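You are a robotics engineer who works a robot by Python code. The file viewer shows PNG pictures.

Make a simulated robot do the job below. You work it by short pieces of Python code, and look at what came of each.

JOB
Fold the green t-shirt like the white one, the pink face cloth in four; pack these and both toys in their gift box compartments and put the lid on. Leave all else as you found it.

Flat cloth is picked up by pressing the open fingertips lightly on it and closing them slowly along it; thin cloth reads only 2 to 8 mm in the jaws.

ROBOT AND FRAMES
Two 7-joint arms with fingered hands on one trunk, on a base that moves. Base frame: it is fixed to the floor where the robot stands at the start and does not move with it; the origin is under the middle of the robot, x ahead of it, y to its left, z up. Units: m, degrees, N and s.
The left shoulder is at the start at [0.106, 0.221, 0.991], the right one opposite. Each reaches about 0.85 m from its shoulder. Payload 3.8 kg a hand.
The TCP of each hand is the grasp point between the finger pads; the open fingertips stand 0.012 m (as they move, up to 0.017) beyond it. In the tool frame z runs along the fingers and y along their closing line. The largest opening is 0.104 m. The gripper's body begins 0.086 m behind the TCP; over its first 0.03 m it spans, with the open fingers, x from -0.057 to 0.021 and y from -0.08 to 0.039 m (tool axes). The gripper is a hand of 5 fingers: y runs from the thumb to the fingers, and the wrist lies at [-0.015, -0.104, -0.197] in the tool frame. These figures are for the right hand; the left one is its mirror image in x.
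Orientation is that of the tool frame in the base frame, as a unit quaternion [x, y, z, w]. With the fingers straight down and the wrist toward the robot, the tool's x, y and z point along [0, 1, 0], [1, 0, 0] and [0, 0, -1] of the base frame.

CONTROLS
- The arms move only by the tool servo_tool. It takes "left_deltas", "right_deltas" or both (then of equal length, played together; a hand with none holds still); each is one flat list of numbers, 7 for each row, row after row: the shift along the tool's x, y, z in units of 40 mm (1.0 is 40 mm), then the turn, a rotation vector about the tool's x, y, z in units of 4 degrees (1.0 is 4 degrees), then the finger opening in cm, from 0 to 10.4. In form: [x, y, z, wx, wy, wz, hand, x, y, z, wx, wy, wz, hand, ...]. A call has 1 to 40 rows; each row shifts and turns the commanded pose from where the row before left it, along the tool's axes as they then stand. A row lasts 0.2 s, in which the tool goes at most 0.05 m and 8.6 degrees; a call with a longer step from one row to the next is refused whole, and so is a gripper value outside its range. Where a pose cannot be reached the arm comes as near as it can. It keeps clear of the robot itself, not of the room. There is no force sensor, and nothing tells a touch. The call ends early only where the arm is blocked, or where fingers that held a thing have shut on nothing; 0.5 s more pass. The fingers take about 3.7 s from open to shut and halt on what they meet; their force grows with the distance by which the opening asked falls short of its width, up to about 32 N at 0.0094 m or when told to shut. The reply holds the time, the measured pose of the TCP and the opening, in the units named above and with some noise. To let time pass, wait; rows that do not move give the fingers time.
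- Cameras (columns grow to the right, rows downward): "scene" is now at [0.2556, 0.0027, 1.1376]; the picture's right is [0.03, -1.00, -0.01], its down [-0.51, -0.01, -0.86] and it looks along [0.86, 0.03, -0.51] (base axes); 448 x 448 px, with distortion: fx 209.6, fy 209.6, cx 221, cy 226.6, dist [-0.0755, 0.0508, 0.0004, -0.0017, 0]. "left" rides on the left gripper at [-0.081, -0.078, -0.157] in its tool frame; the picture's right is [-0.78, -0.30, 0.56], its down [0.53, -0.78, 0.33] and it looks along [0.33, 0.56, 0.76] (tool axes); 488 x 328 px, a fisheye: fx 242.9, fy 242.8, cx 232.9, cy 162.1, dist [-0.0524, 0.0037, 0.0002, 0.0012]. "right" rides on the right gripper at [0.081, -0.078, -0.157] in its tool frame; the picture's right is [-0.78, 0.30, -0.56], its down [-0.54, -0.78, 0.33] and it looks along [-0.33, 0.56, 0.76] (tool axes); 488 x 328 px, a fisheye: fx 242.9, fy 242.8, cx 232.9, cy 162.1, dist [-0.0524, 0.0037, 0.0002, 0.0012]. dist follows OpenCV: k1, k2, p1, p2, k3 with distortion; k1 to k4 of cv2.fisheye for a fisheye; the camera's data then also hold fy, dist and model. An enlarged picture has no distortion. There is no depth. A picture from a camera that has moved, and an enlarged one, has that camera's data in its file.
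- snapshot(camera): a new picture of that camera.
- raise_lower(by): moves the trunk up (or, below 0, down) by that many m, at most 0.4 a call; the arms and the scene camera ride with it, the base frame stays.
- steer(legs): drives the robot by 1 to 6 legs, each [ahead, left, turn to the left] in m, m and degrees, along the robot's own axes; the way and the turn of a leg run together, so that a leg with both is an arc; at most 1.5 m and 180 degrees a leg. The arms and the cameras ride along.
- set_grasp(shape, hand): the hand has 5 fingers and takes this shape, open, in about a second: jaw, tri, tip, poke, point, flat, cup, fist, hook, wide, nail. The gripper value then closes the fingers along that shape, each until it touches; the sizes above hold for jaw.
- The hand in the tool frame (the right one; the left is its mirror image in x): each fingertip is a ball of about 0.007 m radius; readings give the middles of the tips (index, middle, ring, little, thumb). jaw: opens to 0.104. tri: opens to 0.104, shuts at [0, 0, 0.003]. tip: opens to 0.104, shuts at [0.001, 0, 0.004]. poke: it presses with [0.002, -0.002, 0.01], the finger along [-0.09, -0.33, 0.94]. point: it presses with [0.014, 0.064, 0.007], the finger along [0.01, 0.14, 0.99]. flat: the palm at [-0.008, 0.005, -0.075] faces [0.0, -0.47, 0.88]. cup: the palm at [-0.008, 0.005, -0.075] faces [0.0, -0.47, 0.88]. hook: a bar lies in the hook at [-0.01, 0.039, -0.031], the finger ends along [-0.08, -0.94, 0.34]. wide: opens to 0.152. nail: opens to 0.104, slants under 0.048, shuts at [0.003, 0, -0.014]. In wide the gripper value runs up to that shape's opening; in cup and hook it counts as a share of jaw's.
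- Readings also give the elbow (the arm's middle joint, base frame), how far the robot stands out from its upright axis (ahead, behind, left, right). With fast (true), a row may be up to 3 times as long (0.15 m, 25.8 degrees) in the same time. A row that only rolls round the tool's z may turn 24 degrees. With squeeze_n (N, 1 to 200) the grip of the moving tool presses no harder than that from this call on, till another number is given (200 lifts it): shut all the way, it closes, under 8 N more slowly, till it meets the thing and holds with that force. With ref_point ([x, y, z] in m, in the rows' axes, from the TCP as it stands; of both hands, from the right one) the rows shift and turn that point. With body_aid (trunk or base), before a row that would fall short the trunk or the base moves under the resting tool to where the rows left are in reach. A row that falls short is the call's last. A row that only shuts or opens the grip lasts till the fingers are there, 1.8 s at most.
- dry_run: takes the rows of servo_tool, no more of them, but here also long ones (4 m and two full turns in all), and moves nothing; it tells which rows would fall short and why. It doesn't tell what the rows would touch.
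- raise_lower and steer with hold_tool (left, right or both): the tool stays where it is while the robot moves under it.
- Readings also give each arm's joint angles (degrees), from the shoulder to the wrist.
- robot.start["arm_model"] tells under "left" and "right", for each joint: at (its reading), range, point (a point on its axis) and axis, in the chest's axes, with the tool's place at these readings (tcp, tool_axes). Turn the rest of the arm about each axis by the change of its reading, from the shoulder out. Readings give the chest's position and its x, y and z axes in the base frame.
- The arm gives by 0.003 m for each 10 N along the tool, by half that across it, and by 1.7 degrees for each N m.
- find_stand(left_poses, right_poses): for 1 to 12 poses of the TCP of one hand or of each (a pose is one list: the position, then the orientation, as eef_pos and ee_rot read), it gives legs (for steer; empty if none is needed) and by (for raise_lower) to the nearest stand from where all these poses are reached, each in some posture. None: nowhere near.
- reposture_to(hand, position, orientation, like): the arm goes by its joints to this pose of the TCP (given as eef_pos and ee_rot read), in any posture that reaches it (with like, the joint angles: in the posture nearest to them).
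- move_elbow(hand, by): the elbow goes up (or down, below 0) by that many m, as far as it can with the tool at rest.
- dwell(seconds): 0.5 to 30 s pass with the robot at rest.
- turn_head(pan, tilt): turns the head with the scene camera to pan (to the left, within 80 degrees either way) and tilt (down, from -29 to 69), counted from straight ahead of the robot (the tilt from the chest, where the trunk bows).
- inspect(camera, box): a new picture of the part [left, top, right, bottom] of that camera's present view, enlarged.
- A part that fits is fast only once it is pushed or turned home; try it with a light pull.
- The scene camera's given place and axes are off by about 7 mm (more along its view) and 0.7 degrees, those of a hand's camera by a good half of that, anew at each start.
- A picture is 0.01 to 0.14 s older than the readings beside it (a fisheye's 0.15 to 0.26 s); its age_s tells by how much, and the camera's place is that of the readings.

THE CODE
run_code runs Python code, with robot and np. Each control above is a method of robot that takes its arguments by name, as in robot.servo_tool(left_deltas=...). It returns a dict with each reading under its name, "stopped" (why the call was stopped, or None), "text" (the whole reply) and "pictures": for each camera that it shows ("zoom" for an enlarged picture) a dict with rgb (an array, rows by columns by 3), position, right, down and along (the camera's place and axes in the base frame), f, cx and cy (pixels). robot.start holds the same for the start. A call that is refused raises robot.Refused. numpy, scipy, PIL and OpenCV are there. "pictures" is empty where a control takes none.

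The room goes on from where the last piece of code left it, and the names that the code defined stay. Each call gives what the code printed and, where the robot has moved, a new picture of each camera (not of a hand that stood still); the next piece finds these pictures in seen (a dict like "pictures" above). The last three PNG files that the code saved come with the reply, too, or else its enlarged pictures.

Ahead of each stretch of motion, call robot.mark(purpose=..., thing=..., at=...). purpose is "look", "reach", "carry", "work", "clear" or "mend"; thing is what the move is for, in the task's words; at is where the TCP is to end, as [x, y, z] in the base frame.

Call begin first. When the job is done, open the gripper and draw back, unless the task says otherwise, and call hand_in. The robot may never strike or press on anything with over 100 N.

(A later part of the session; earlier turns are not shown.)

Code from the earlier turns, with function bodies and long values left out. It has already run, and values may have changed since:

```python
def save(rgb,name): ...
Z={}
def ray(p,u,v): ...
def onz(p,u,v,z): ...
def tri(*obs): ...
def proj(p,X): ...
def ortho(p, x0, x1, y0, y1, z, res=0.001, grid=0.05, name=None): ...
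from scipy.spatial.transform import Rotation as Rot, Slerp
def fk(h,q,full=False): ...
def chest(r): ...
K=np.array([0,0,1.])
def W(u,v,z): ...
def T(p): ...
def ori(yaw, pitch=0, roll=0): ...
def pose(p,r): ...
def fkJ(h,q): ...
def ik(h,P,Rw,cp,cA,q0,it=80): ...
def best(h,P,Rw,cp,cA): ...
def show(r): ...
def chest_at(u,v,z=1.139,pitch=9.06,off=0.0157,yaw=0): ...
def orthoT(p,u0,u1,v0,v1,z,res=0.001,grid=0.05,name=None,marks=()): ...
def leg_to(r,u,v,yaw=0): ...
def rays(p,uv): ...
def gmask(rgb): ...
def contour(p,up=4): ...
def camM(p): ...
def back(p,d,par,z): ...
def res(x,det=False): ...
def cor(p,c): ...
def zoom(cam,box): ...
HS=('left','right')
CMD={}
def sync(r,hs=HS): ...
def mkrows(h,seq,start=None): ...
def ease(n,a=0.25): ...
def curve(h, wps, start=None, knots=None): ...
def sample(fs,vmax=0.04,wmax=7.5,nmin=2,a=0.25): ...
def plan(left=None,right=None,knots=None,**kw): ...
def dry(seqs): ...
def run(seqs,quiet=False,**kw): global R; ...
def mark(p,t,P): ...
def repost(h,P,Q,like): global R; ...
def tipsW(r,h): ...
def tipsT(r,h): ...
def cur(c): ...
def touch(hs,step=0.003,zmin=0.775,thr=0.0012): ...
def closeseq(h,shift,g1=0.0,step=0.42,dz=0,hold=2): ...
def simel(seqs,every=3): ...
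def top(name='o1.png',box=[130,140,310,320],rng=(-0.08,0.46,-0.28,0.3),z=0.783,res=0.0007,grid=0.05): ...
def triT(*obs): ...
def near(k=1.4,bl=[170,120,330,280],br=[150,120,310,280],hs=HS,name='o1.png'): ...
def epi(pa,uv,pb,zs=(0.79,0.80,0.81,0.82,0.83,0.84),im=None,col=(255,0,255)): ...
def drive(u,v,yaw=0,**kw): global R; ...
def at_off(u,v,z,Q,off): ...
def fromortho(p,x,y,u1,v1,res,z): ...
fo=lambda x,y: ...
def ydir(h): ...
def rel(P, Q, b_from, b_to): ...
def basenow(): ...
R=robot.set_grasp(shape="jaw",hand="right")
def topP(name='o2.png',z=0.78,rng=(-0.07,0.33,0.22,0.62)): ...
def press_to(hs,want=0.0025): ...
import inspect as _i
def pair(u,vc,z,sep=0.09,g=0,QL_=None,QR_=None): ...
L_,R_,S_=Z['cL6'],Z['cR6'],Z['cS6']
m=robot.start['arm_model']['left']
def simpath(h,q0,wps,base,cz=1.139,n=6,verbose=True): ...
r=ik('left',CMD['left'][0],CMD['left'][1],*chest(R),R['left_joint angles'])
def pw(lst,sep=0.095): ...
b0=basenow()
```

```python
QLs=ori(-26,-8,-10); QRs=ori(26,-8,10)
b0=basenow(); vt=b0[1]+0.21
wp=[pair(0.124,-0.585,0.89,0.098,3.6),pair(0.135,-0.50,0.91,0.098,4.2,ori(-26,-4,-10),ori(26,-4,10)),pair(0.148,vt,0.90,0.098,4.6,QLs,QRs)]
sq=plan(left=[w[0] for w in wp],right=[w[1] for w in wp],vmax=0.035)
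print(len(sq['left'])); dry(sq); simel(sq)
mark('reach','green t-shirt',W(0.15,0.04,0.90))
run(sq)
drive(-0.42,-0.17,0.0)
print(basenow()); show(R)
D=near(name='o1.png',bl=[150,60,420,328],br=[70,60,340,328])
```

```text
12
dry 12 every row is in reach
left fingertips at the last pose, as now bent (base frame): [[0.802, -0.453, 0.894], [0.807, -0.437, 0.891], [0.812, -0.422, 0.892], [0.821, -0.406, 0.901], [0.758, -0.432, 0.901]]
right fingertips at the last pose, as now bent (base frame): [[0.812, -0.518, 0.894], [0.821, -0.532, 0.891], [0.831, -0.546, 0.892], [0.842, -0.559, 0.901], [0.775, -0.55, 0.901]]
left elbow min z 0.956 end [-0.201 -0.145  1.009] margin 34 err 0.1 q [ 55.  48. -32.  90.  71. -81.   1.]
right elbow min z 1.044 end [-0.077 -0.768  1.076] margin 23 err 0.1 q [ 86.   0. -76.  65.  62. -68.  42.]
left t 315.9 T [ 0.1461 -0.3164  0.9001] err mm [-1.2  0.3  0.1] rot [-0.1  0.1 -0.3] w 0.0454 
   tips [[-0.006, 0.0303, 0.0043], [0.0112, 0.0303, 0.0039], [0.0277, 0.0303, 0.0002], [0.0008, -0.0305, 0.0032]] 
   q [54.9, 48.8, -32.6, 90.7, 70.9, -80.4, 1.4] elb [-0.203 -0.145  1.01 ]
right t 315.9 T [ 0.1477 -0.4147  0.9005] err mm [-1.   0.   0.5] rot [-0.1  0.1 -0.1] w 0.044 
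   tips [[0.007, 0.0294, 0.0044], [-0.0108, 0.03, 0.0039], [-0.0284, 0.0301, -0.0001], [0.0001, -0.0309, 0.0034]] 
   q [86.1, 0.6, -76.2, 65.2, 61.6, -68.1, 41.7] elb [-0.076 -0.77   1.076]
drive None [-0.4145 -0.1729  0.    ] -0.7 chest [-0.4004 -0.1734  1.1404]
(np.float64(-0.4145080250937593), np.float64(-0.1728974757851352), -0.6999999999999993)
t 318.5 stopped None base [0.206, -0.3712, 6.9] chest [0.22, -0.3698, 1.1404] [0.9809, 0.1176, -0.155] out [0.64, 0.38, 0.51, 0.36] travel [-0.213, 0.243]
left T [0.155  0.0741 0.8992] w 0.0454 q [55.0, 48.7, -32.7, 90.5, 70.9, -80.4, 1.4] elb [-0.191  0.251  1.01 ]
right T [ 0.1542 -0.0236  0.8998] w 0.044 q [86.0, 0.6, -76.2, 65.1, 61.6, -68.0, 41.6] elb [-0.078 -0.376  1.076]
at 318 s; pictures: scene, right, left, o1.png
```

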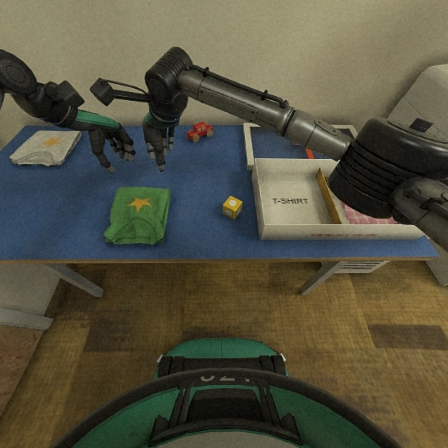

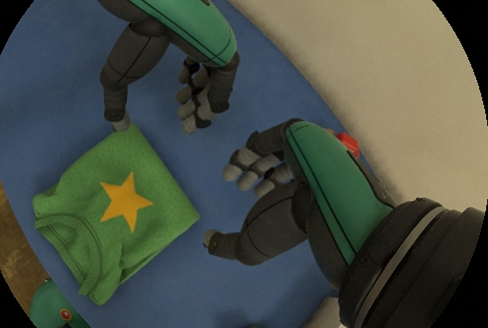

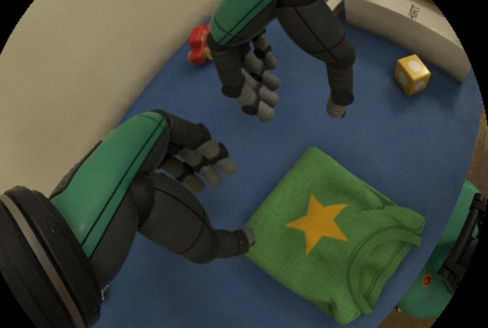

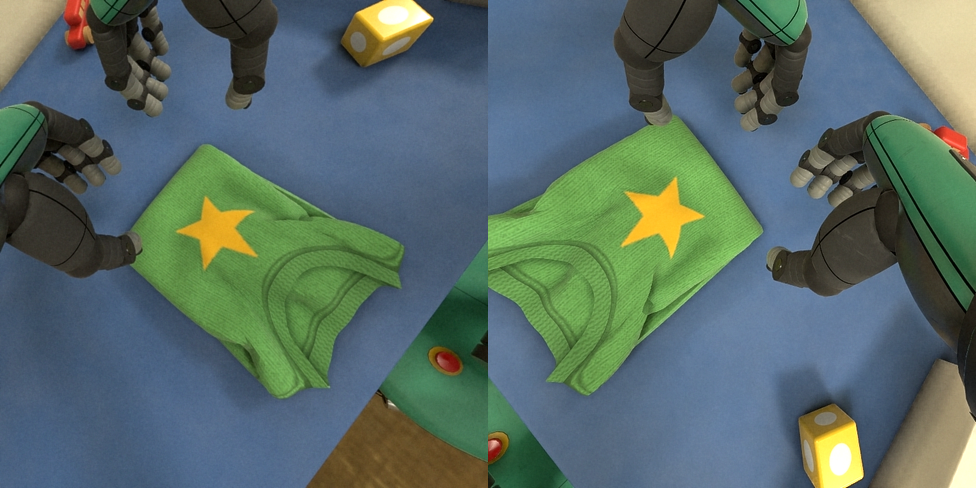

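```python
L_,R_=D['left'],D['right']
pts={'fold right':((205,145),(762-488,233)),'star tip far':((176,233),(675-488,176)),'star b':((206,195),(705-488,216)),'star c':((252,210),(676-488,259)),'star d':((258,257),(620-488,246)),'star e':((204,271),(622-488,193)),
     'collar right':((400,288),(547-488,381))}
for k,(a,b) in pts.items(): print(k,triT((L_,*a),(R_,*b)))
orthoT(L_,-0.05,0.22,-0.10,0.17,0.80,res=0.0005,grid=0.02,name='o1.png',marks=[np.array(t) for h in HS for t in tipsT(R,h)])
orthoT(R_,-0.05,0.22,-0.10,0.17,0.80,res=0.0005,grid=0.02,name='o2.png')
Z['sh7']=zoom('scene',[95,170,185,260]); Z['wh7']=zoom('scene',[0,105,90,195])
save(np.hstack([Z['sh7']['rgb'],Z['wh7']['rgb']]),'o3.png')
Z['blkL7']=zoom('left',[380,45,445,110]); Z['blkS7']=zoom('scene',[212,188,252,228]); Z['carS7']=zoom('scene',[180,110,220,150])
Z['blkR7']=zoom('right',[220,280,290,328])
```

```text
fold right (array([ 0.1591, -0.0273,  0.7898]), [0.0008, 0.0008])
star tip far (array([0.1254, 0.0681, 0.804 ]), [0.0009, 0.0009])
star b (array([0.1231, 0.0207, 0.81  ]), [0.0007, 0.0007])
star c (array([0.0838, 0.0066, 0.7983]), [0.0006, 0.0006])
star d (array([0.06  , 0.0403, 0.824 ]), [0.0005, 0.0005])
star e (array([0.0842, 0.0781, 0.8116]), [0.0005, 0.0005])
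collar right (array([-0.0238, -0.0042,  0.7993]), [0.0006, 0.0006])
at 318 s; pictures: o1.png, o2.png, o3.png
```

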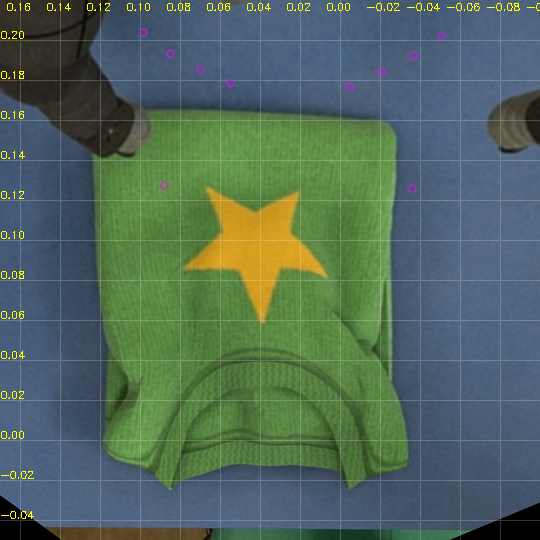

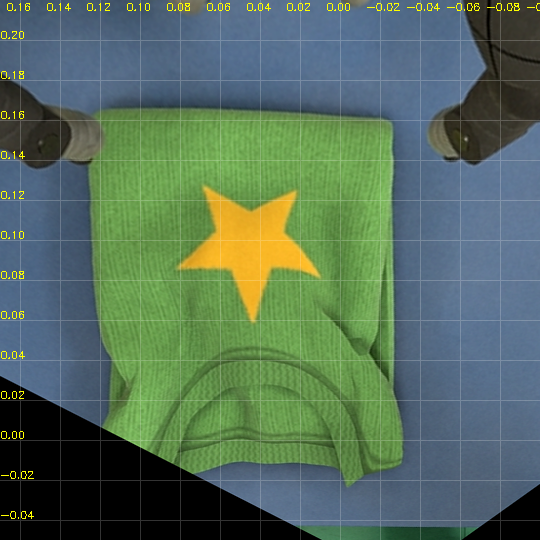

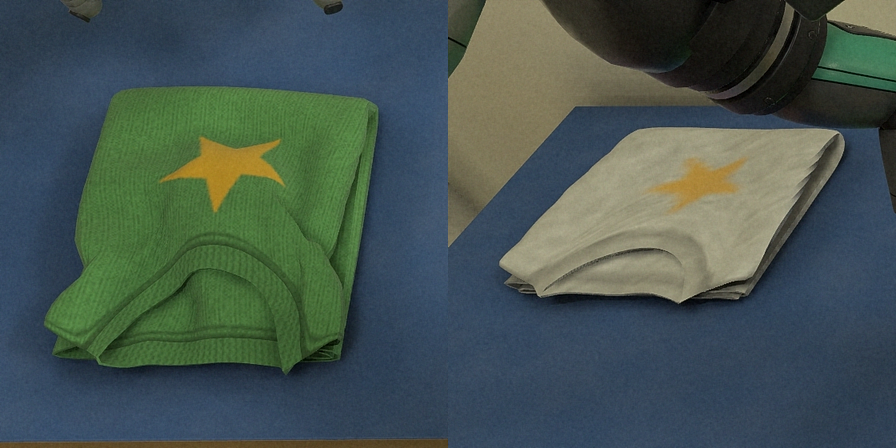

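```python
PL=W(0.154,0.094,0.7935); PR=W(0.1505,0.002,0.7925)
sq=plan(left=[(PL+0.04*K,QLs,4.6),(PL,QLs,4.6)],right=[(PR+0.04*K,QRs,4.6),(PR,QRs,4.6)],vmax=0.016)
print(len(sq['left'])); dry(sq); simel(sq)
mark('reach','green t-shirt',PR)
run(sq)
D=near(name='o1.png')
```

```text
10
dry 10 every row is in reach
left fingertips at the last pose, as now bent (base frame): [[0.761, -0.049, 0.787], [0.766, -0.033, 0.784], [0.771, -0.016, 0.785], [0.779, -0.002, 0.794], [0.705, -0.024, 0.796]]
right fingertips at the last pose, as now bent (base frame): [[0.764, -0.104, 0.786], [0.773, -0.117, 0.783], [0.783, -0.132, 0.784], [0.795, -0.144, 0.793], [0.718, -0.142, 0.794]]
left elbow min z 0.981 end [-0.213  0.251  0.981] margin 35 err 0.1 q [ 45.  48. -34.  84.  69. -68.  -6.]
right elbow min z 1.035 end [-0.095 -0.336  1.035] margin 16 err 0.1 q [ 78.  -7. -82.  52.  57. -56.  39.]
left t 321.6 T [0.1542 0.0919 0.7953] err mm [ 0.2 -2.1  1.8] rot [-0.1  0.2 -0.1] w 0.0462 
   tips [[-0.006, 0.0303, 0.0043], [0.0111, 0.0304, 0.0021], [0.0277, 0.0303, 0.0002], [0.0008, -0.0305, 0.0032]] 
   q [45.2, 48.0, -33.7, 84.5, 68.7, -68.3, -5.6] elb [-0.213  0.248  0.981]
right t 321.6 T [0.1512 0.0001 0.7933] err mm [ 0.7 -1.9  0.8] rot [-0.1  0.4 -0.2] w 0.0448 
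   tips [[0.007, 0.0294, 0.0044], [-0.0112, 0.0289, 0.0044], [-0.0284, 0.0301, -0.0001], [0.0001, -0.0309, 0.0034]] 
   q [81.1, -6.2, -87.5, 52.3, 63.3, -53.4, 40.2] elb [-0.09  -0.341  1.047]
at 322 s; pictures: scene, right, left, o1.png
```

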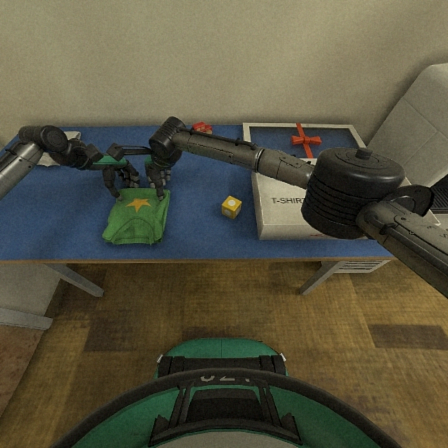

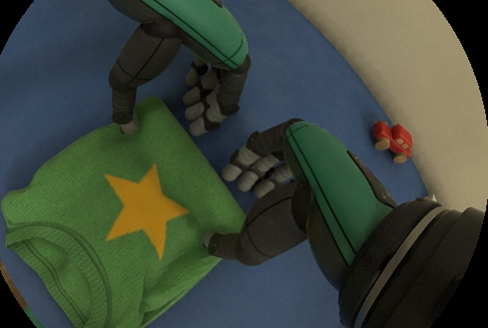

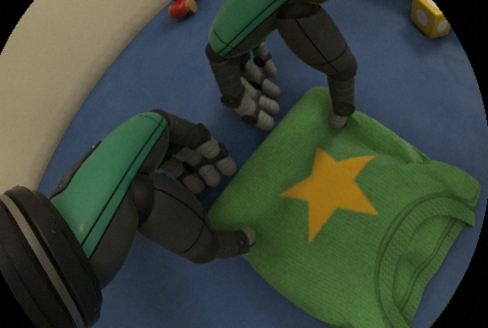

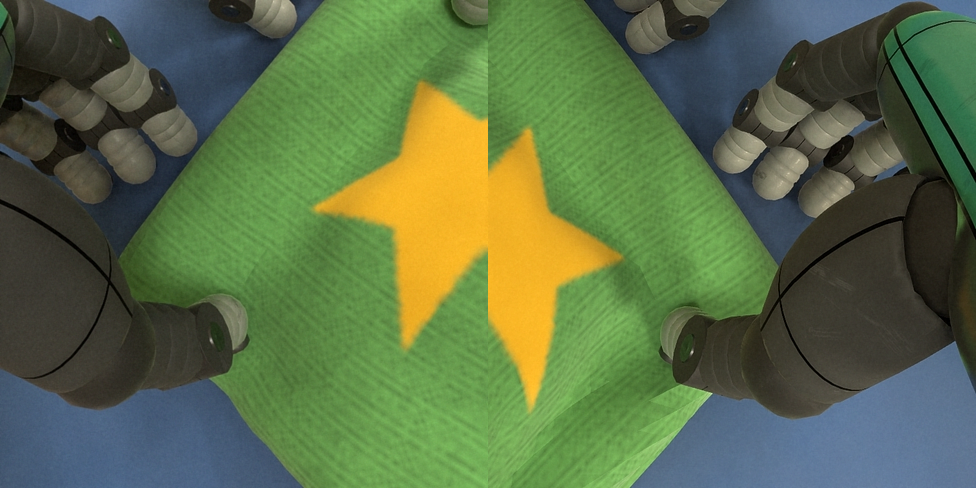

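```python
QLc=ori(-26,-3,-10); QRc=ori(26,-3,10)
cs={}
for h,Qc,zc in (('left',QLc,0.7885),('right',QRc,0.7872)):
    P0,Q0,g0=CMD[h]; yd=ydir(h); sl=Slerp([0,1],Rot.concatenate([Q0,Qc])); n=14; s=[]
    for i in range(1,n+1):
        f=i/n; fr=min(1,i/4)
        P=P0-0.010*f*yd; P[2]=P0[2]+(zc-P0[2])*(0.65*fr+0.35*f)
        s.append((P,sl(fr),max(0,g0*(1-max(0,(i-1))/(n-1)))))
    s+= [s[-1]]*3
    cs[h]=s
run(cs,squeeze_n=12)
D=near(name='o1.png')
```

```text
left t 326.6 T [0.1454 0.0951 0.7931] err mm [ 0.3 -3.3  4.6] rot [-0.2  0.1  0.1] w 0.0131 
   tips [[-0.0064, 0.0142, 0.0044], [0.0114, 0.0126, 0.0029], [0.0281, 0.009, 0.0016], [-0.0017, -0.0059, 0.0007]] 
   q [38.8, 51.6, -30.3, 89.3, 71.0, -61.8, -6.9] elb [-0.236  0.262  0.979]
right t 326.6 T [ 0.1424 -0.0032  0.7911] err mm [ 0.9 -0.8  3.9] rot [-0.2  0.2 -0.2] w 0.0118 
   tips [[0.0064, 0.0136, 0.0041], [-0.0112, 0.0126, 0.0029], [-0.028, 0.0091, 0.0011], [0.0013, -0.0059, 0.0007]] 
   q [81.1, -0.7, -90.9, 63.1, 56.3, -49.7, 49.6] elb [-0.086 -0.369  1.044]
at 327 s; pictures: scene, right, left, o1.png
```

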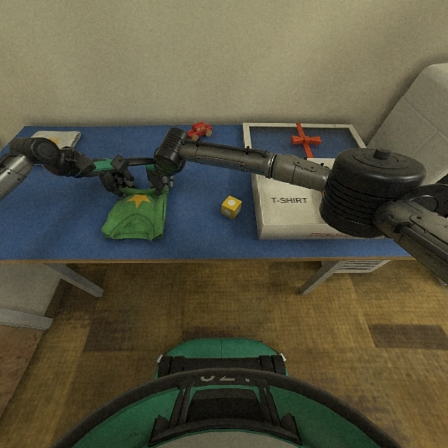

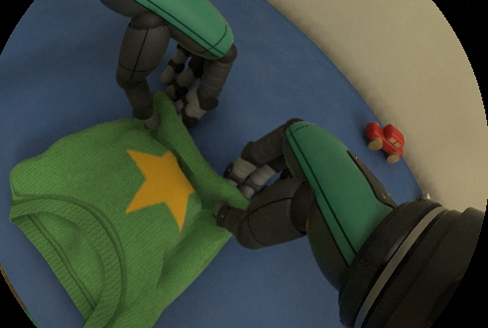

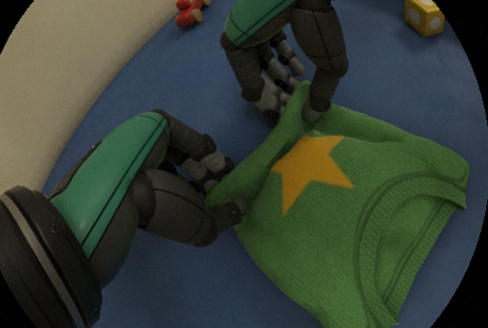

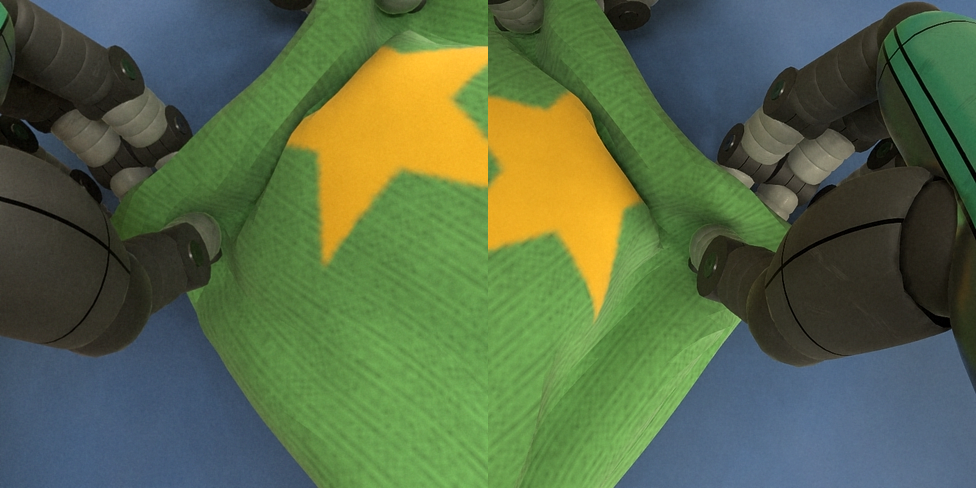

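```python
QL2=ori(-26,-1,-10); QR2=ori(26,-1,10)
wp=[pair(0.141,0.048,0.825,0.099,0,QLc,QRc),pair(0.125,0.046,0.895,0.098,0,QL2,QR2),pair(0.09,0.035,0.985,0.098,0,QL2,QR2)]
sq=plan(left=[w[0] for w in wp],right=[w[1] for w in wp],vmax=0.016)
print(len(sq['left'])); dry(sq); simel(sq)
mark('carry','green t-shirt',W(0.17,-0.43,0.825))
run(sq)
D=near(name='o1.png',bl=[170,80,420,328],br=[70,80,320,328])
z1=zoom('scene',[50,90,190,230]); save(z1['rgb'],'o2.png')
```

```text
17
dry 17 every row is in reach
left fingertips at the last pose, as now bent (base frame): [[0.683, -0.063, 0.982], [0.688, -0.046, 0.98], [0.689, -0.029, 0.979], [0.697, -0.013, 0.99], [0.666, -0.052, 0.985]]
right fingertips at the last pose, as now bent (base frame): [[0.694, -0.136, 0.982], [0.703, -0.15, 0.98], [0.709, -0.167, 0.979], [0.72, -0.18, 0.989], [0.68, -0.15, 0.985]]
left elbow min z 0.979 end [-0.252  0.301  1.044] margin 33 err 0.2 q [ 46.  64. -20. 111.  82. -79.   9.]
right elbow min z 1.044 end [-0.072 -0.414  1.129] margin 22 err 0.1 q [ 97.   8. -81.  88.  64. -70.  58.]
left t 331.2 T [0.0896 0.0818 0.9851] err mm [ 0.3 -2.2  0.1] rot [ 0.1 -0.1 -0.1] w 0.0128 
   tips [[-0.0077, 0.0144, 0.0032], [0.0114, 0.0126, 0.0029], [0.0283, 0.0091, -0.0004], [-0.0017, -0.0059, 0.0007]] 
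   q [46.1, 63.7, -19.3, 110.9, 81.4, -79.2, 9.6] elb [-0.25   0.3    1.042]
right t 331.2 T [ 0.0915 -0.0161  0.9849] err mm [ 0.8 -2.1 -0.1] rot [ 0.   0.4 -0. ] w 0.0115 
   tips [[0.0064, 0.0136, 0.0041], [-0.0114, 0.0114, 0.0025], [-0.0278, 0.0077, 0.0013], [0.0013, -0.0059, 0.0007]] 
   q [96.1, 8.6, -79.9, 88.3, 63.2, -70.5, 58.1] elb [-0.071 -0.417  1.125]
at 332 s; pictures: scene, right, left, o1.png, o2.png
```

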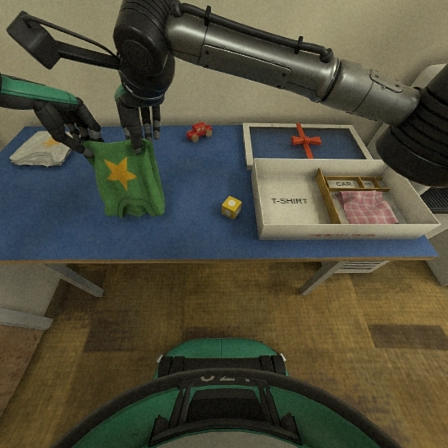

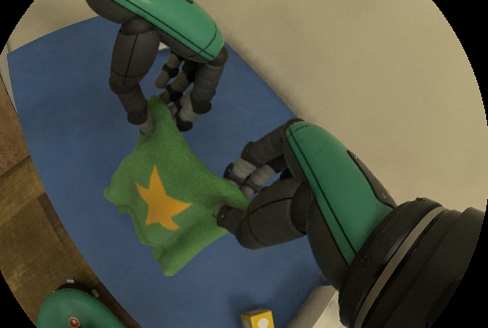

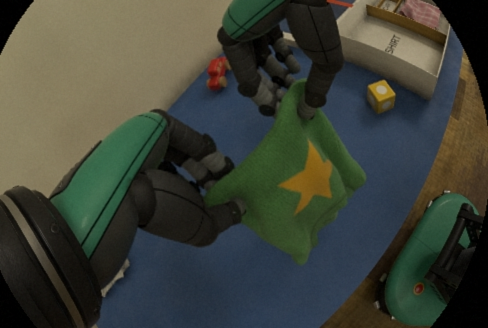

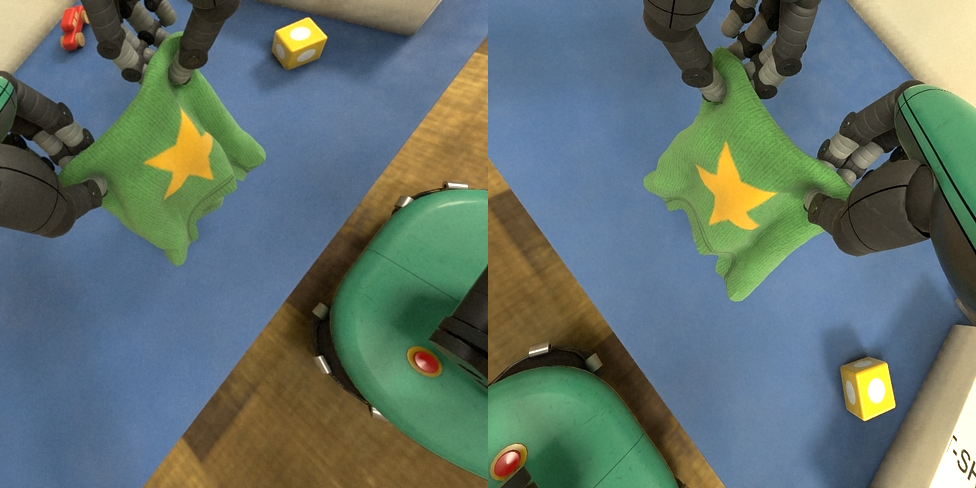

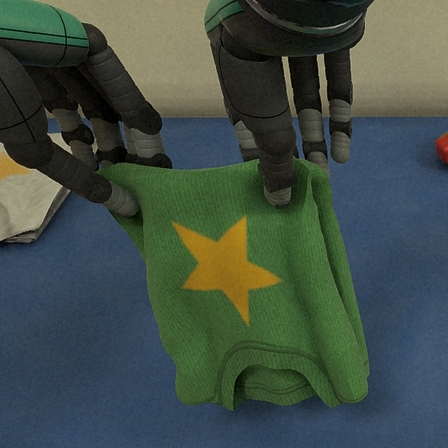

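```python
L_,R_=D['left'],D['right']
print(triT((L_,265,160),(R_,247,300),(z1,335,403)))
print(triT((L_,178,265),(R_,157,182),(z1,181,400)))
def P2(u,v,z,sep=0.097,g=0,pt=-1): return pair(u,v,z,sep,g,ori(-26,pt,-10),ori(26,pt,10))
wp=[P2(0.092,-0.04,1.025),P2(0.095,-0.17,1.045),P2(0.085,-0.30,1.045),P2(0.07,-0.381,1.04)]
sq=plan(left=[w[0] for w in wp],right=[w[1] for w in wp],vmax=0.028)
print(len(sq['left'])); dry(sq); simel(sq)
Z['blkL8']=zoom('left',[345,65,420,140]); Z['blkR8']=zoom('right',[225,285,295,328])
```

```text
(array([ 0.0275, -0.0348,  0.858 ]), [0.0005, 0.0084, 0.0088])
(array([0.0342, 0.0935, 0.8457]), [0.002, 0.0018, 0.0006])
21
dry 21 every row is in reach
left fingertips at the last pose, as now bent (base frame): [[0.718, -0.479, 1.036], [0.722, -0.462, 1.034], [0.724, -0.444, 1.034], [0.731, -0.429, 1.044], [0.7, -0.468, 1.039]]
right fingertips at the last pose, as now bent (base frame): [[0.73, -0.55, 1.036], [0.738, -0.565, 1.034], [0.744, -0.582, 1.033], [0.755, -0.595, 1.043], [0.716, -0.565, 1.038]]
left elbow min z 1.037 end [-0.073  0.031  1.068] margin 21 err 0.1 q [ 83.   3. -57.  93.  49. -92.  51.]
right elbow min z 1.127 end [-0.269 -0.676  1.132] margin 32 err 0.1 q [ 89.  76. -62. 112.  97. -71.  13.]
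at 332 s; pictures: scene, 499_zoom.png, 500_zoom.png
```

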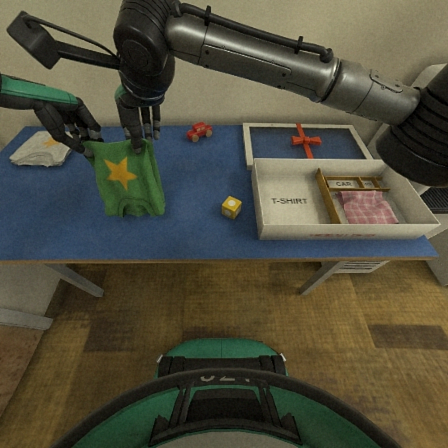

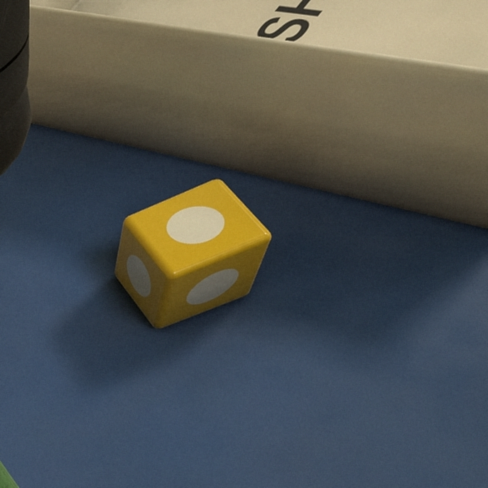

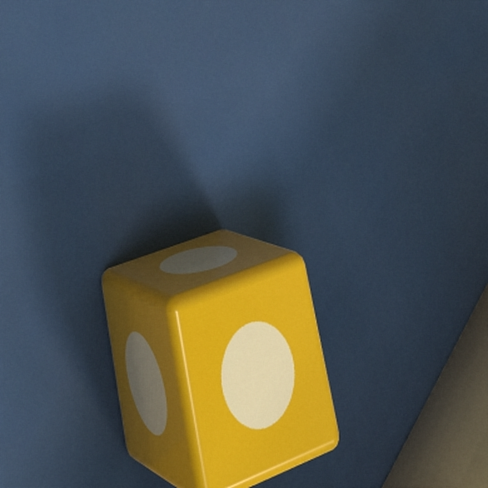

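```python
wp=[P2(0.092,-0.04,1.025),P2(0.095,-0.17,1.045),P2(0.09,-0.31,1.045),P2(0.082,-0.381,1.03)]
sq=plan(left=[w[0] for w in wp],right=[w[1] for w in wp],vmax=0.028)
run(sq)
D=near(name='o1.png',bl=[170,80,420,328],br=[70,80,320,328])
z1=zoom('scene',[230,90,390,250]); save(z1['rgb'],'o2.png')
```

```text
left t 336.5 T [ 0.0816 -0.335   1.029 ] err mm [ 0.3 -2.5 -1. ] rot [ 0.1 -0.1 -0.3] w 0.0128 
   tips [[-0.0077, 0.0144, 0.0032], [0.0113, 0.0123, 0.0029], [0.0283, 0.0091, -0.0004], [-0.0017, -0.0059, 0.0007]] 
   q [81.8, 2.5, -57.1, 90.5, 48.0, -90.4, 49.6] elb [-0.074  0.028  1.064]
right t 336.5 T [ 0.0837 -0.4319  1.0286] err mm [ 1.  -2.4 -1.4] rot [ 0.1  0.3 -0. ] w 0.0115 
   tips [[0.0064, 0.0136, 0.0041], [-0.0114, 0.0114, 0.0025], [-0.0278, 0.0077, 0.0013], [0.0013, -0.0059, 0.0007]] 
   q [86.7, 73.8, -61.6, 109.4, 95.8, -70.0, 11.8] elb [-0.26  -0.672  1.126]
at 337 s; pictures: scene, right, left, o1.png, o2.png
```

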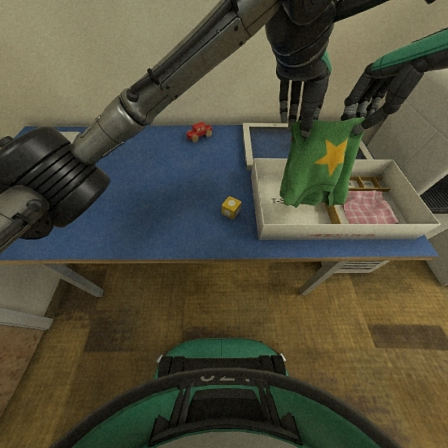

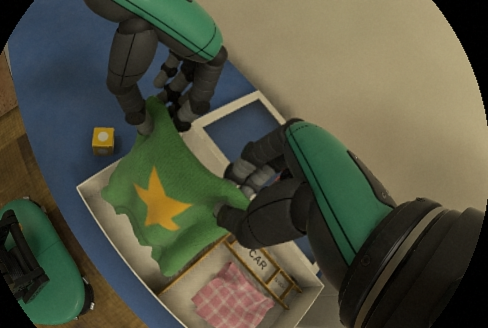

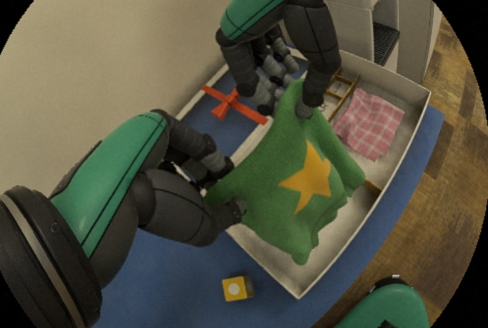

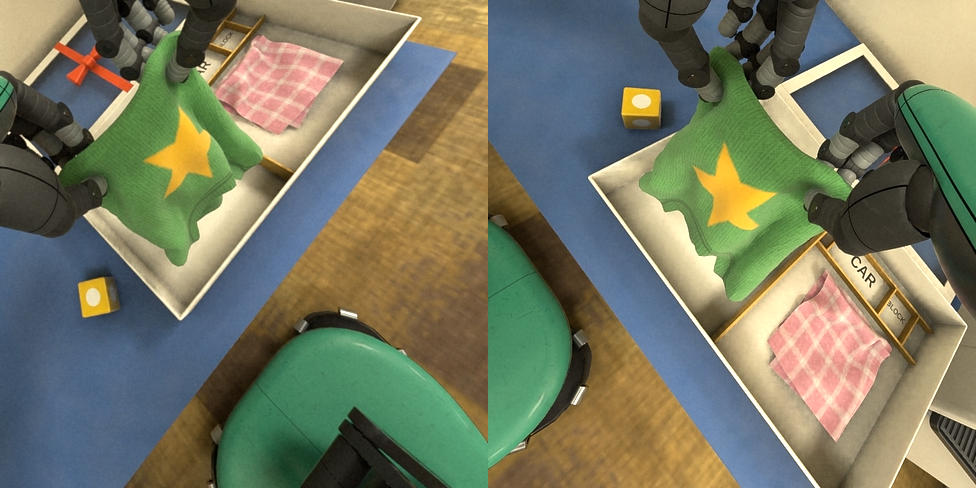

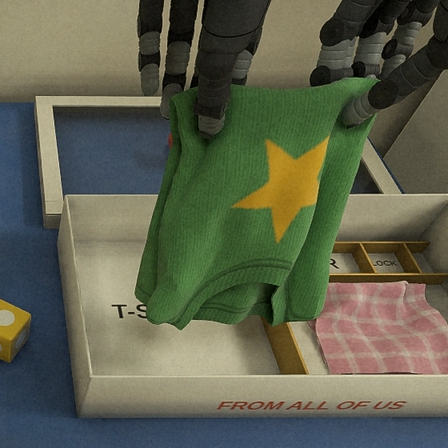

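```python
L_,R_=D['left'],D['right']
print('box near left top',triT((L_,180,320),(R_,102,177),(z1,90,376)))
print('divider near',T(onz(L_,291,178,0.82)),T(onz(R_,230,341,0.82)))
print('near right top',T(onz(L_,420,18,0.845)), 'far right top',T(onz(R_,967-488,325,0.845)))
print('shirt R',triT((L_,263,160),(R_,247,299)),'L',triT((L_,178,265),(R_,152,184)))
for x,y in [(150,322),(180,329),(137,308),(270,322),(300,320),(322,315)]:
    print((x,y),[np.round(T(onz(z1,x,y,z)),3) for z in (0.86,0.88)])
Z['lidL9']=zoom('left',[150,70,260,180]); Z['lidR9']=zoom('right',[180,70,290,180]); Z['blkL9']=zoom('left',[205,255,270,320]); Z['blkR9']=zoom('right',[75,110,135,170]); Z['toyR9']=zoom('right',[215,215,325,325])
save(np.hstack([Z['blkL9']['rgb'],Z['blkR9']['rgb']]),'o1.png'); save(Z['toyR9']['rgb'],'o2.png')
```

```text
box near left top (array([-0.0028, -0.2791,  0.8505]), [0.0005, 0.001, 0.0007])
divider near [-0.0035 -0.476   0.82  ] [-0.0014 -0.485   0.82  ]
near right top [-0.0081 -0.6997  0.845 ] far right top [ 0.2254 -0.701   0.845 ]
shirt R (array([ 0.0261, -0.46  ,  0.8742]), [0.0018, 0.0018]) L (array([ 0.0245, -0.3212,  0.8827]), [0.0008, 0.0008])
(150, 322) [array([ 0.047, -0.336,  0.86 ]), array([ 0.031, -0.328,  0.88 ])]
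(180, 329) [array([ 0.039, -0.361,  0.86 ]), array([ 0.023, -0.351,  0.88 ])]
(137, 308) [array([ 0.063, -0.327,  0.86 ]), array([ 0.047, -0.32 ,  0.88 ])]
(270, 322) [array([ 0.046, -0.441,  0.86 ]), array([ 0.03 , -0.428,  0.88 ])]
(300, 320) [array([ 0.047, -0.468,  0.86 ]), array([ 0.031, -0.453,  0.88 ])]
(322, 315) [array([ 0.053, -0.49 ,  0.86 ]), array([ 0.036, -0.473,  0.88 ])]
at 337 s; pictures: o1.png, o2.png
```

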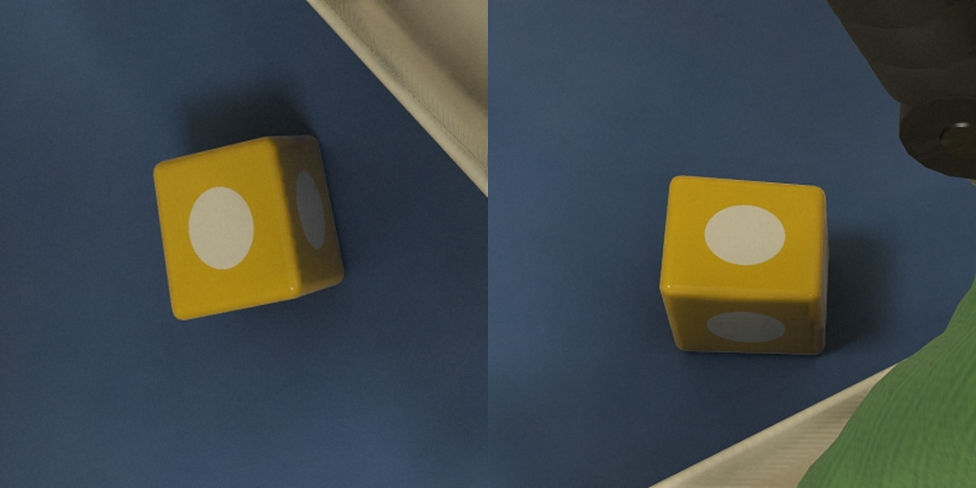

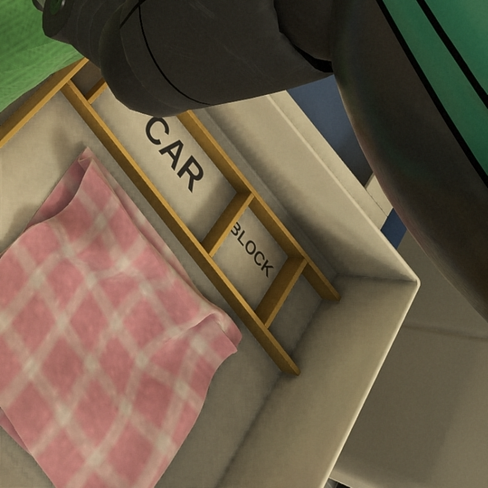

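```python
vs=-0.3805
wp=[P2(0.078,vs,0.975),P2(0.084,vs,0.94),P2(0.118,vs,0.895),P2(0.152,vs,0.857)]
sq=plan(left=[w[0] for w in wp],right=[w[1] for w in wp],vmax=0.016)
print(len(sq['left'])); simel(sq)
run(sq)
D=near(name='o1.png',bl=[170,80,420,328],br=[70,80,320,328])
z1=zoom('scene',[240,130,360,250]); save(z1['rgb'],'o2.png')
```

```text
17
left elbow min z 1.004 end [-0.096  0.03   1.004] margin 25 err 0.2 q [ 70.   3. -65.  74.  41. -67.  40.]
right elbow min z 1.075 end [-0.219 -0.646  1.075] margin 31 err 0.2 q [ 74.  62. -71.  93.  87. -50.   2.]
left t 341.0 T [ 0.1511 -0.3343  0.8557] err mm [-0.2 -2.3 -1.3] rot [0.3 0.2 0.3] w 0.0128 
   tips [[-0.0077, 0.0144, 0.0032], [0.0113, 0.0123, 0.0029], [0.0283, 0.0091, -0.0004], [-0.0017, -0.0059, 0.0007]] 
   q [70.2, 2.7, -65.3, 73.1, 41.1, -66.8, 39.9] elb [-0.095  0.027  1.004]
right t 341.0 T [ 0.1547 -0.4306  0.855 ] err mm [ 2.  -1.6 -2. ] rot [-0.1  0.1 -0.2] w 0.0115 
   tips [[0.0064, 0.0136, 0.0041], [-0.0114, 0.0114, 0.0025], [-0.0278, 0.0077, 0.0013], [0.0013, -0.0059, 0.0007]] 
   q [75.1, 62.6, -73.1, 92.5, 88.2, -49.7, 1.6] elb [-0.217 -0.647  1.077]
at 341 s; pictures: scene, right, left, o1.png, o2.png
```

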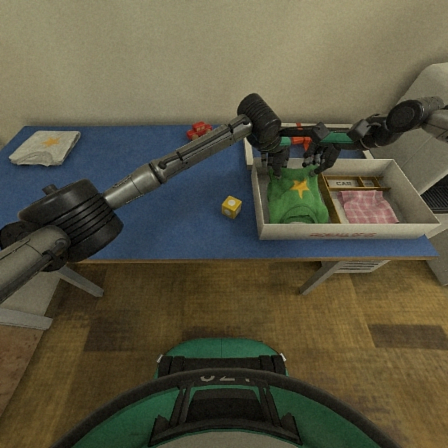

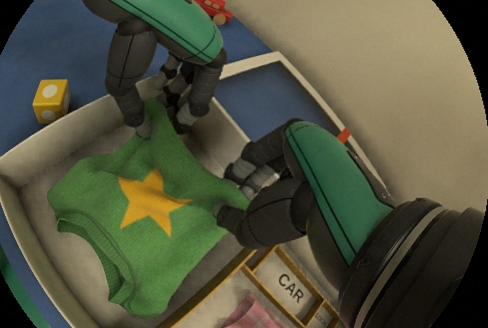

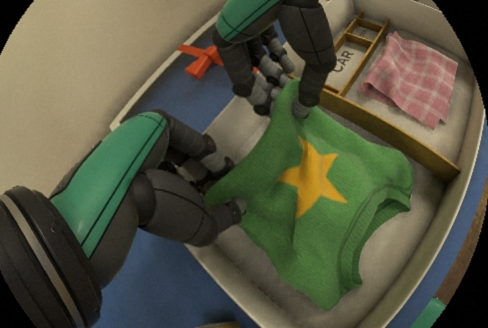

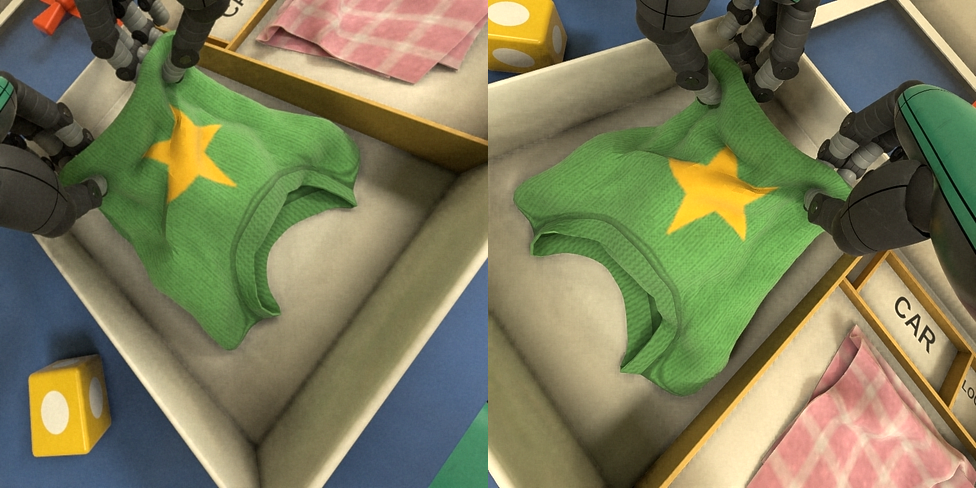

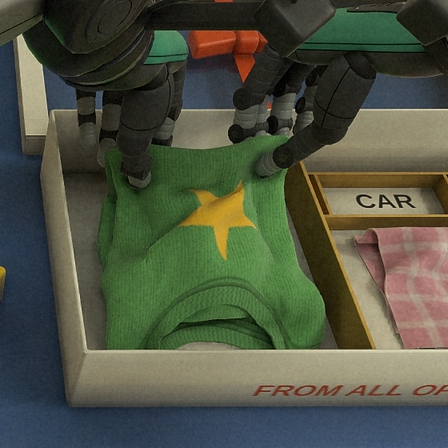

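```python
L_,R_=D['left'],D['right']
print('collar tips',triT((L_,279,314),(R_,45,254)),triT((L_,356,205),(R_,133,372)))
print('shoulder',triT((L_,228,350),(R_,26,197)),triT((L_,357,150),(R_,200,393)))
print('back neck',[np.round(T(onz(L_,270,250,z)),3) for z in (0.79,0.80,0.81)],[np.round(T(onz(R_,125,312,z)),3) for z in (0.79,0.8,0.81)])
a=zoom('left',[290,110,420,240]); b=zoom('right',[110,200,240,328])
save(np.clip(np.hstack([a['rgb'],b['rgb'][:a['rgb'].shape[0]]]) *1.6,0,255).astype(np.uint8) if a['rgb'].shape[0]==b['rgb'].shape[0] else a['rgb'],'o1.png')
save(np.clip(b['rgb']*1.6,0,255).astype(np.uint8),'o3.png')
z2=zoom('scene',[258,160,338,240]); save(np.clip(z2['rgb']*1.5,0,255).astype(np.uint8),'o2.png')
```

```text
collar tips (array([ 0.0227, -0.3468,  0.7791]), [0.0016, 0.0016]) (array([ 0.0236, -0.4346,  0.7804]), [0.0018, 0.0018])
shoulder (array([ 0.0311, -0.3067,  0.7742]), [0.0024, 0.0024]) (array([ 0.0407, -0.472 ,  0.7765]), [0.001, 0.001])
back neck [array([ 0.048, -0.376,  0.79 ]), array([ 0.049, -0.375,  0.8  ]), array([ 0.049, -0.373,  0.81 ])] [array([ 0.036, -0.405,  0.79 ]), array([ 0.037, -0.405,  0.8  ]), array([ 0.038, -0.406,  0.81 ])]
at 341 s; pictures: o1.png, o3.png, o2.png
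```

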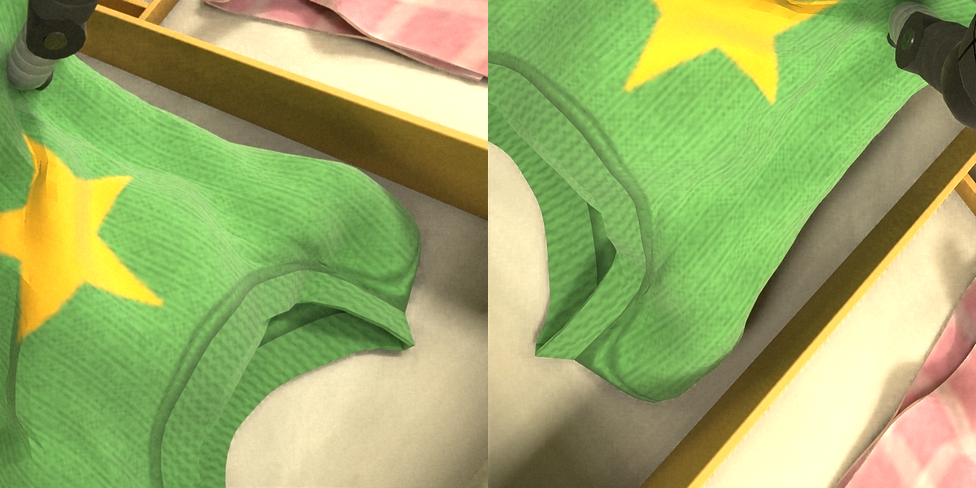

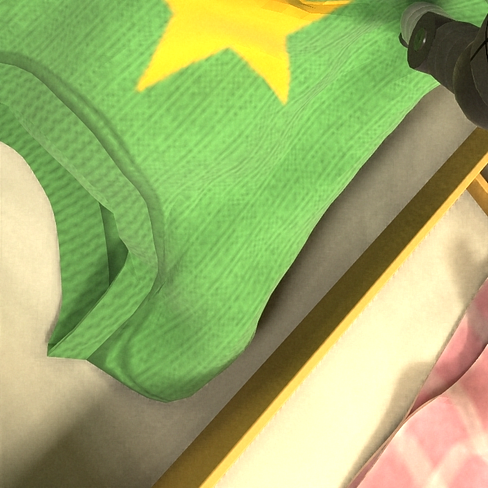

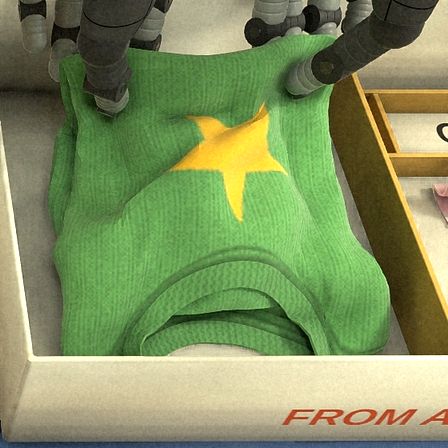

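```python
wp=[P2(0.125,vs,0.915),P2(0.088,vs,0.972),P2(0.055,vs,0.975),P2(0.02,vs,0.968)]
sq=plan(left=[w[0] for w in wp],right=[w[1] for w in wp],vmax=0.016)
print(len(sq['left'])); dry(sq); simel(sq)
mark('mend','green t-shirt',W(0.02,-0.43,0.968))
run(sq)
D=near(name='o1.png',bl=[170,80,420,328],br=[70,80,320,328])
z1=zoom('scene',[240,130,380,270]); save(z1['rgb'],'o2.png')
```

```text
19
dry 19 every row is in reach
left fingertips at the last pose, as now bent (base frame): [[0.668, -0.485, 0.964], [0.672, -0.468, 0.962], [0.674, -0.45, 0.962], [0.682, -0.435, 0.971], [0.651, -0.474, 0.966]]
right fingertips at the last pose, as now bent (base frame): [[0.681, -0.556, 0.964], [0.688, -0.571, 0.962], [0.695, -0.588, 0.961], [0.706, -0.601, 0.971], [0.667, -0.571, 0.966]]
left elbow min z 1.003 end [-0.088  0.05   1.018] margin 24 err 0.2 q [ 73.   7. -63. 106.  42. -91.  58.]
right elbow min z 1.078 end [-0.328 -0.69   1.133] margin 18 err 0.1 q [ 82.  88. -67. 126.  94. -58.  14.]
left t 345.1 T [ 0.0193 -0.3339  0.9667] err mm [ 0.  -1.9 -1.3] rot [0.1 0.  0.2] w 0.0128 
   tips [[-0.0077, 0.0144, 0.0032], [0.0113, 0.0123, 0.0029], [0.0283, 0.0091, -0.0004], [-0.0017, -0.0059, 0.0007]] 
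   q [73.9, 7.2, -63.7, 105.5, 42.6, -90.4, 58.7] elb [-0.087  0.051  1.021]
right t 345.1 T [ 0.0221 -0.4306  0.9664] err mm [ 1.4 -1.6 -1.6] rot [-0.2  0.2 -0.1] w 0.0115 
   tips [[0.0064, 0.0136, 0.0041], [-0.0114, 0.0114, 0.0025], [-0.0278, 0.0077, 0.0013], [0.0013, -0.0059, 0.0007]] 
   q [78.5, 88.0, -64.5, 125.1, 94.5, -57.2, 13.2] elb [-0.328 -0.69   1.133]
at 345 s; pictures: scene, right, left, o1.png, o2.png
```

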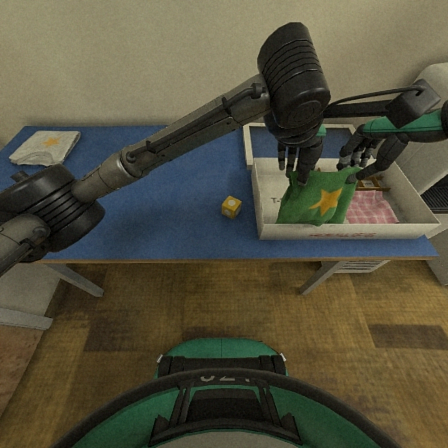

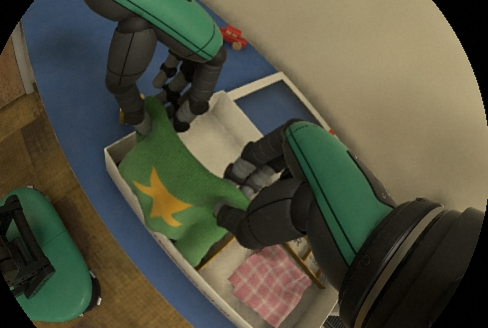

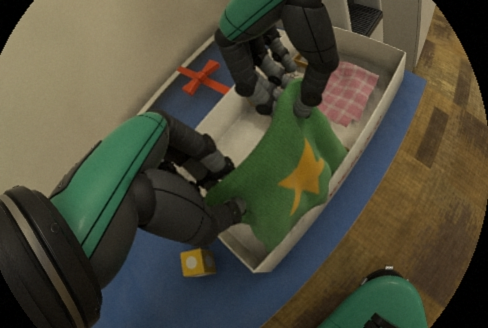

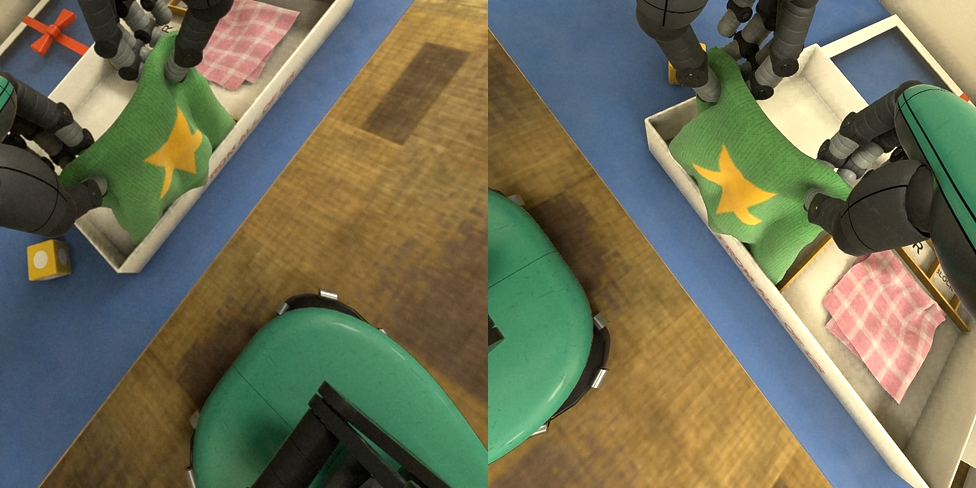

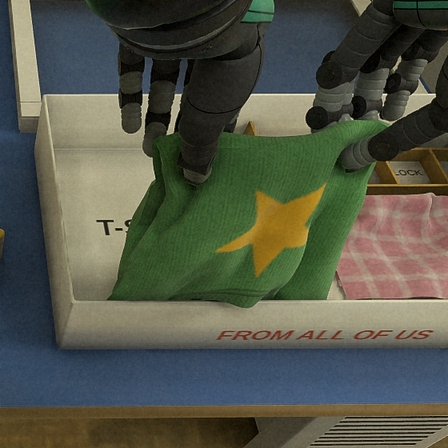

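```python
wp=[P2(0.027,vs,0.953),P2(0.064,vs,0.932),P2(0.110,vs,0.896),P2(0.152,vs,0.855)]
sq=plan(left=[w[0] for w in wp],right=[w[1] for w in wp],vmax=0.015)
print(len(sq['left'])); simel(sq)
mark('carry','green t-shirt',W(0.17,-0.43,0.828))
run(sq)
D=near(name='o1.png',bl=[170,80,420,328],br=[70,80,320,328])
z1=zoom('scene',[240,130,360,250]); save(z1['rgb'],'o2.png')
```

```text
16
left elbow min z 1.006 end [-0.094  0.031  1.006] margin 25 err 0.2 q [ 71.   4. -66.  74.  42. -66.  41.]
right elbow min z 1.073 end [-0.219 -0.646  1.073] margin 19 err 0.2 q [ 73.  62. -71.  93.  87. -50.   2.]
left t 349.2 T [ 0.1517 -0.3348  0.8539] err mm [ 0.4 -2.8 -1.1] rot [0.2 0.2 0.3] w 0.0128 
   tips [[-0.007, 0.0131, 0.0041], [0.0113, 0.0123, 0.0029], [0.0283, 0.0091, -0.0004], [-0.0017, -0.0059, 0.0007]] 
   q [70.9, 3.0, -66.6, 72.8, 42.0, -65.8, 40.6] elb [-0.094  0.029  1.007]
right t 349.2 T [ 0.1537 -0.4302  0.8546] err mm [ 1.  -1.2 -0.4] rot [-0.1  0.1 -0.1] w 0.011 
   tips [[0.0064, 0.0136, 0.0041], [-0.0101, 0.012, 0.0045], [-0.0278, 0.0077, 0.0013], [0.0013, -0.0059, 0.0007]] 
   q [74.6, 62.7, -72.8, 92.7, 88.0, -49.6, 1.7] elb [-0.218 -0.647  1.077]
at 349 s; pictures: scene, right, left, o1.png, o2.png
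```

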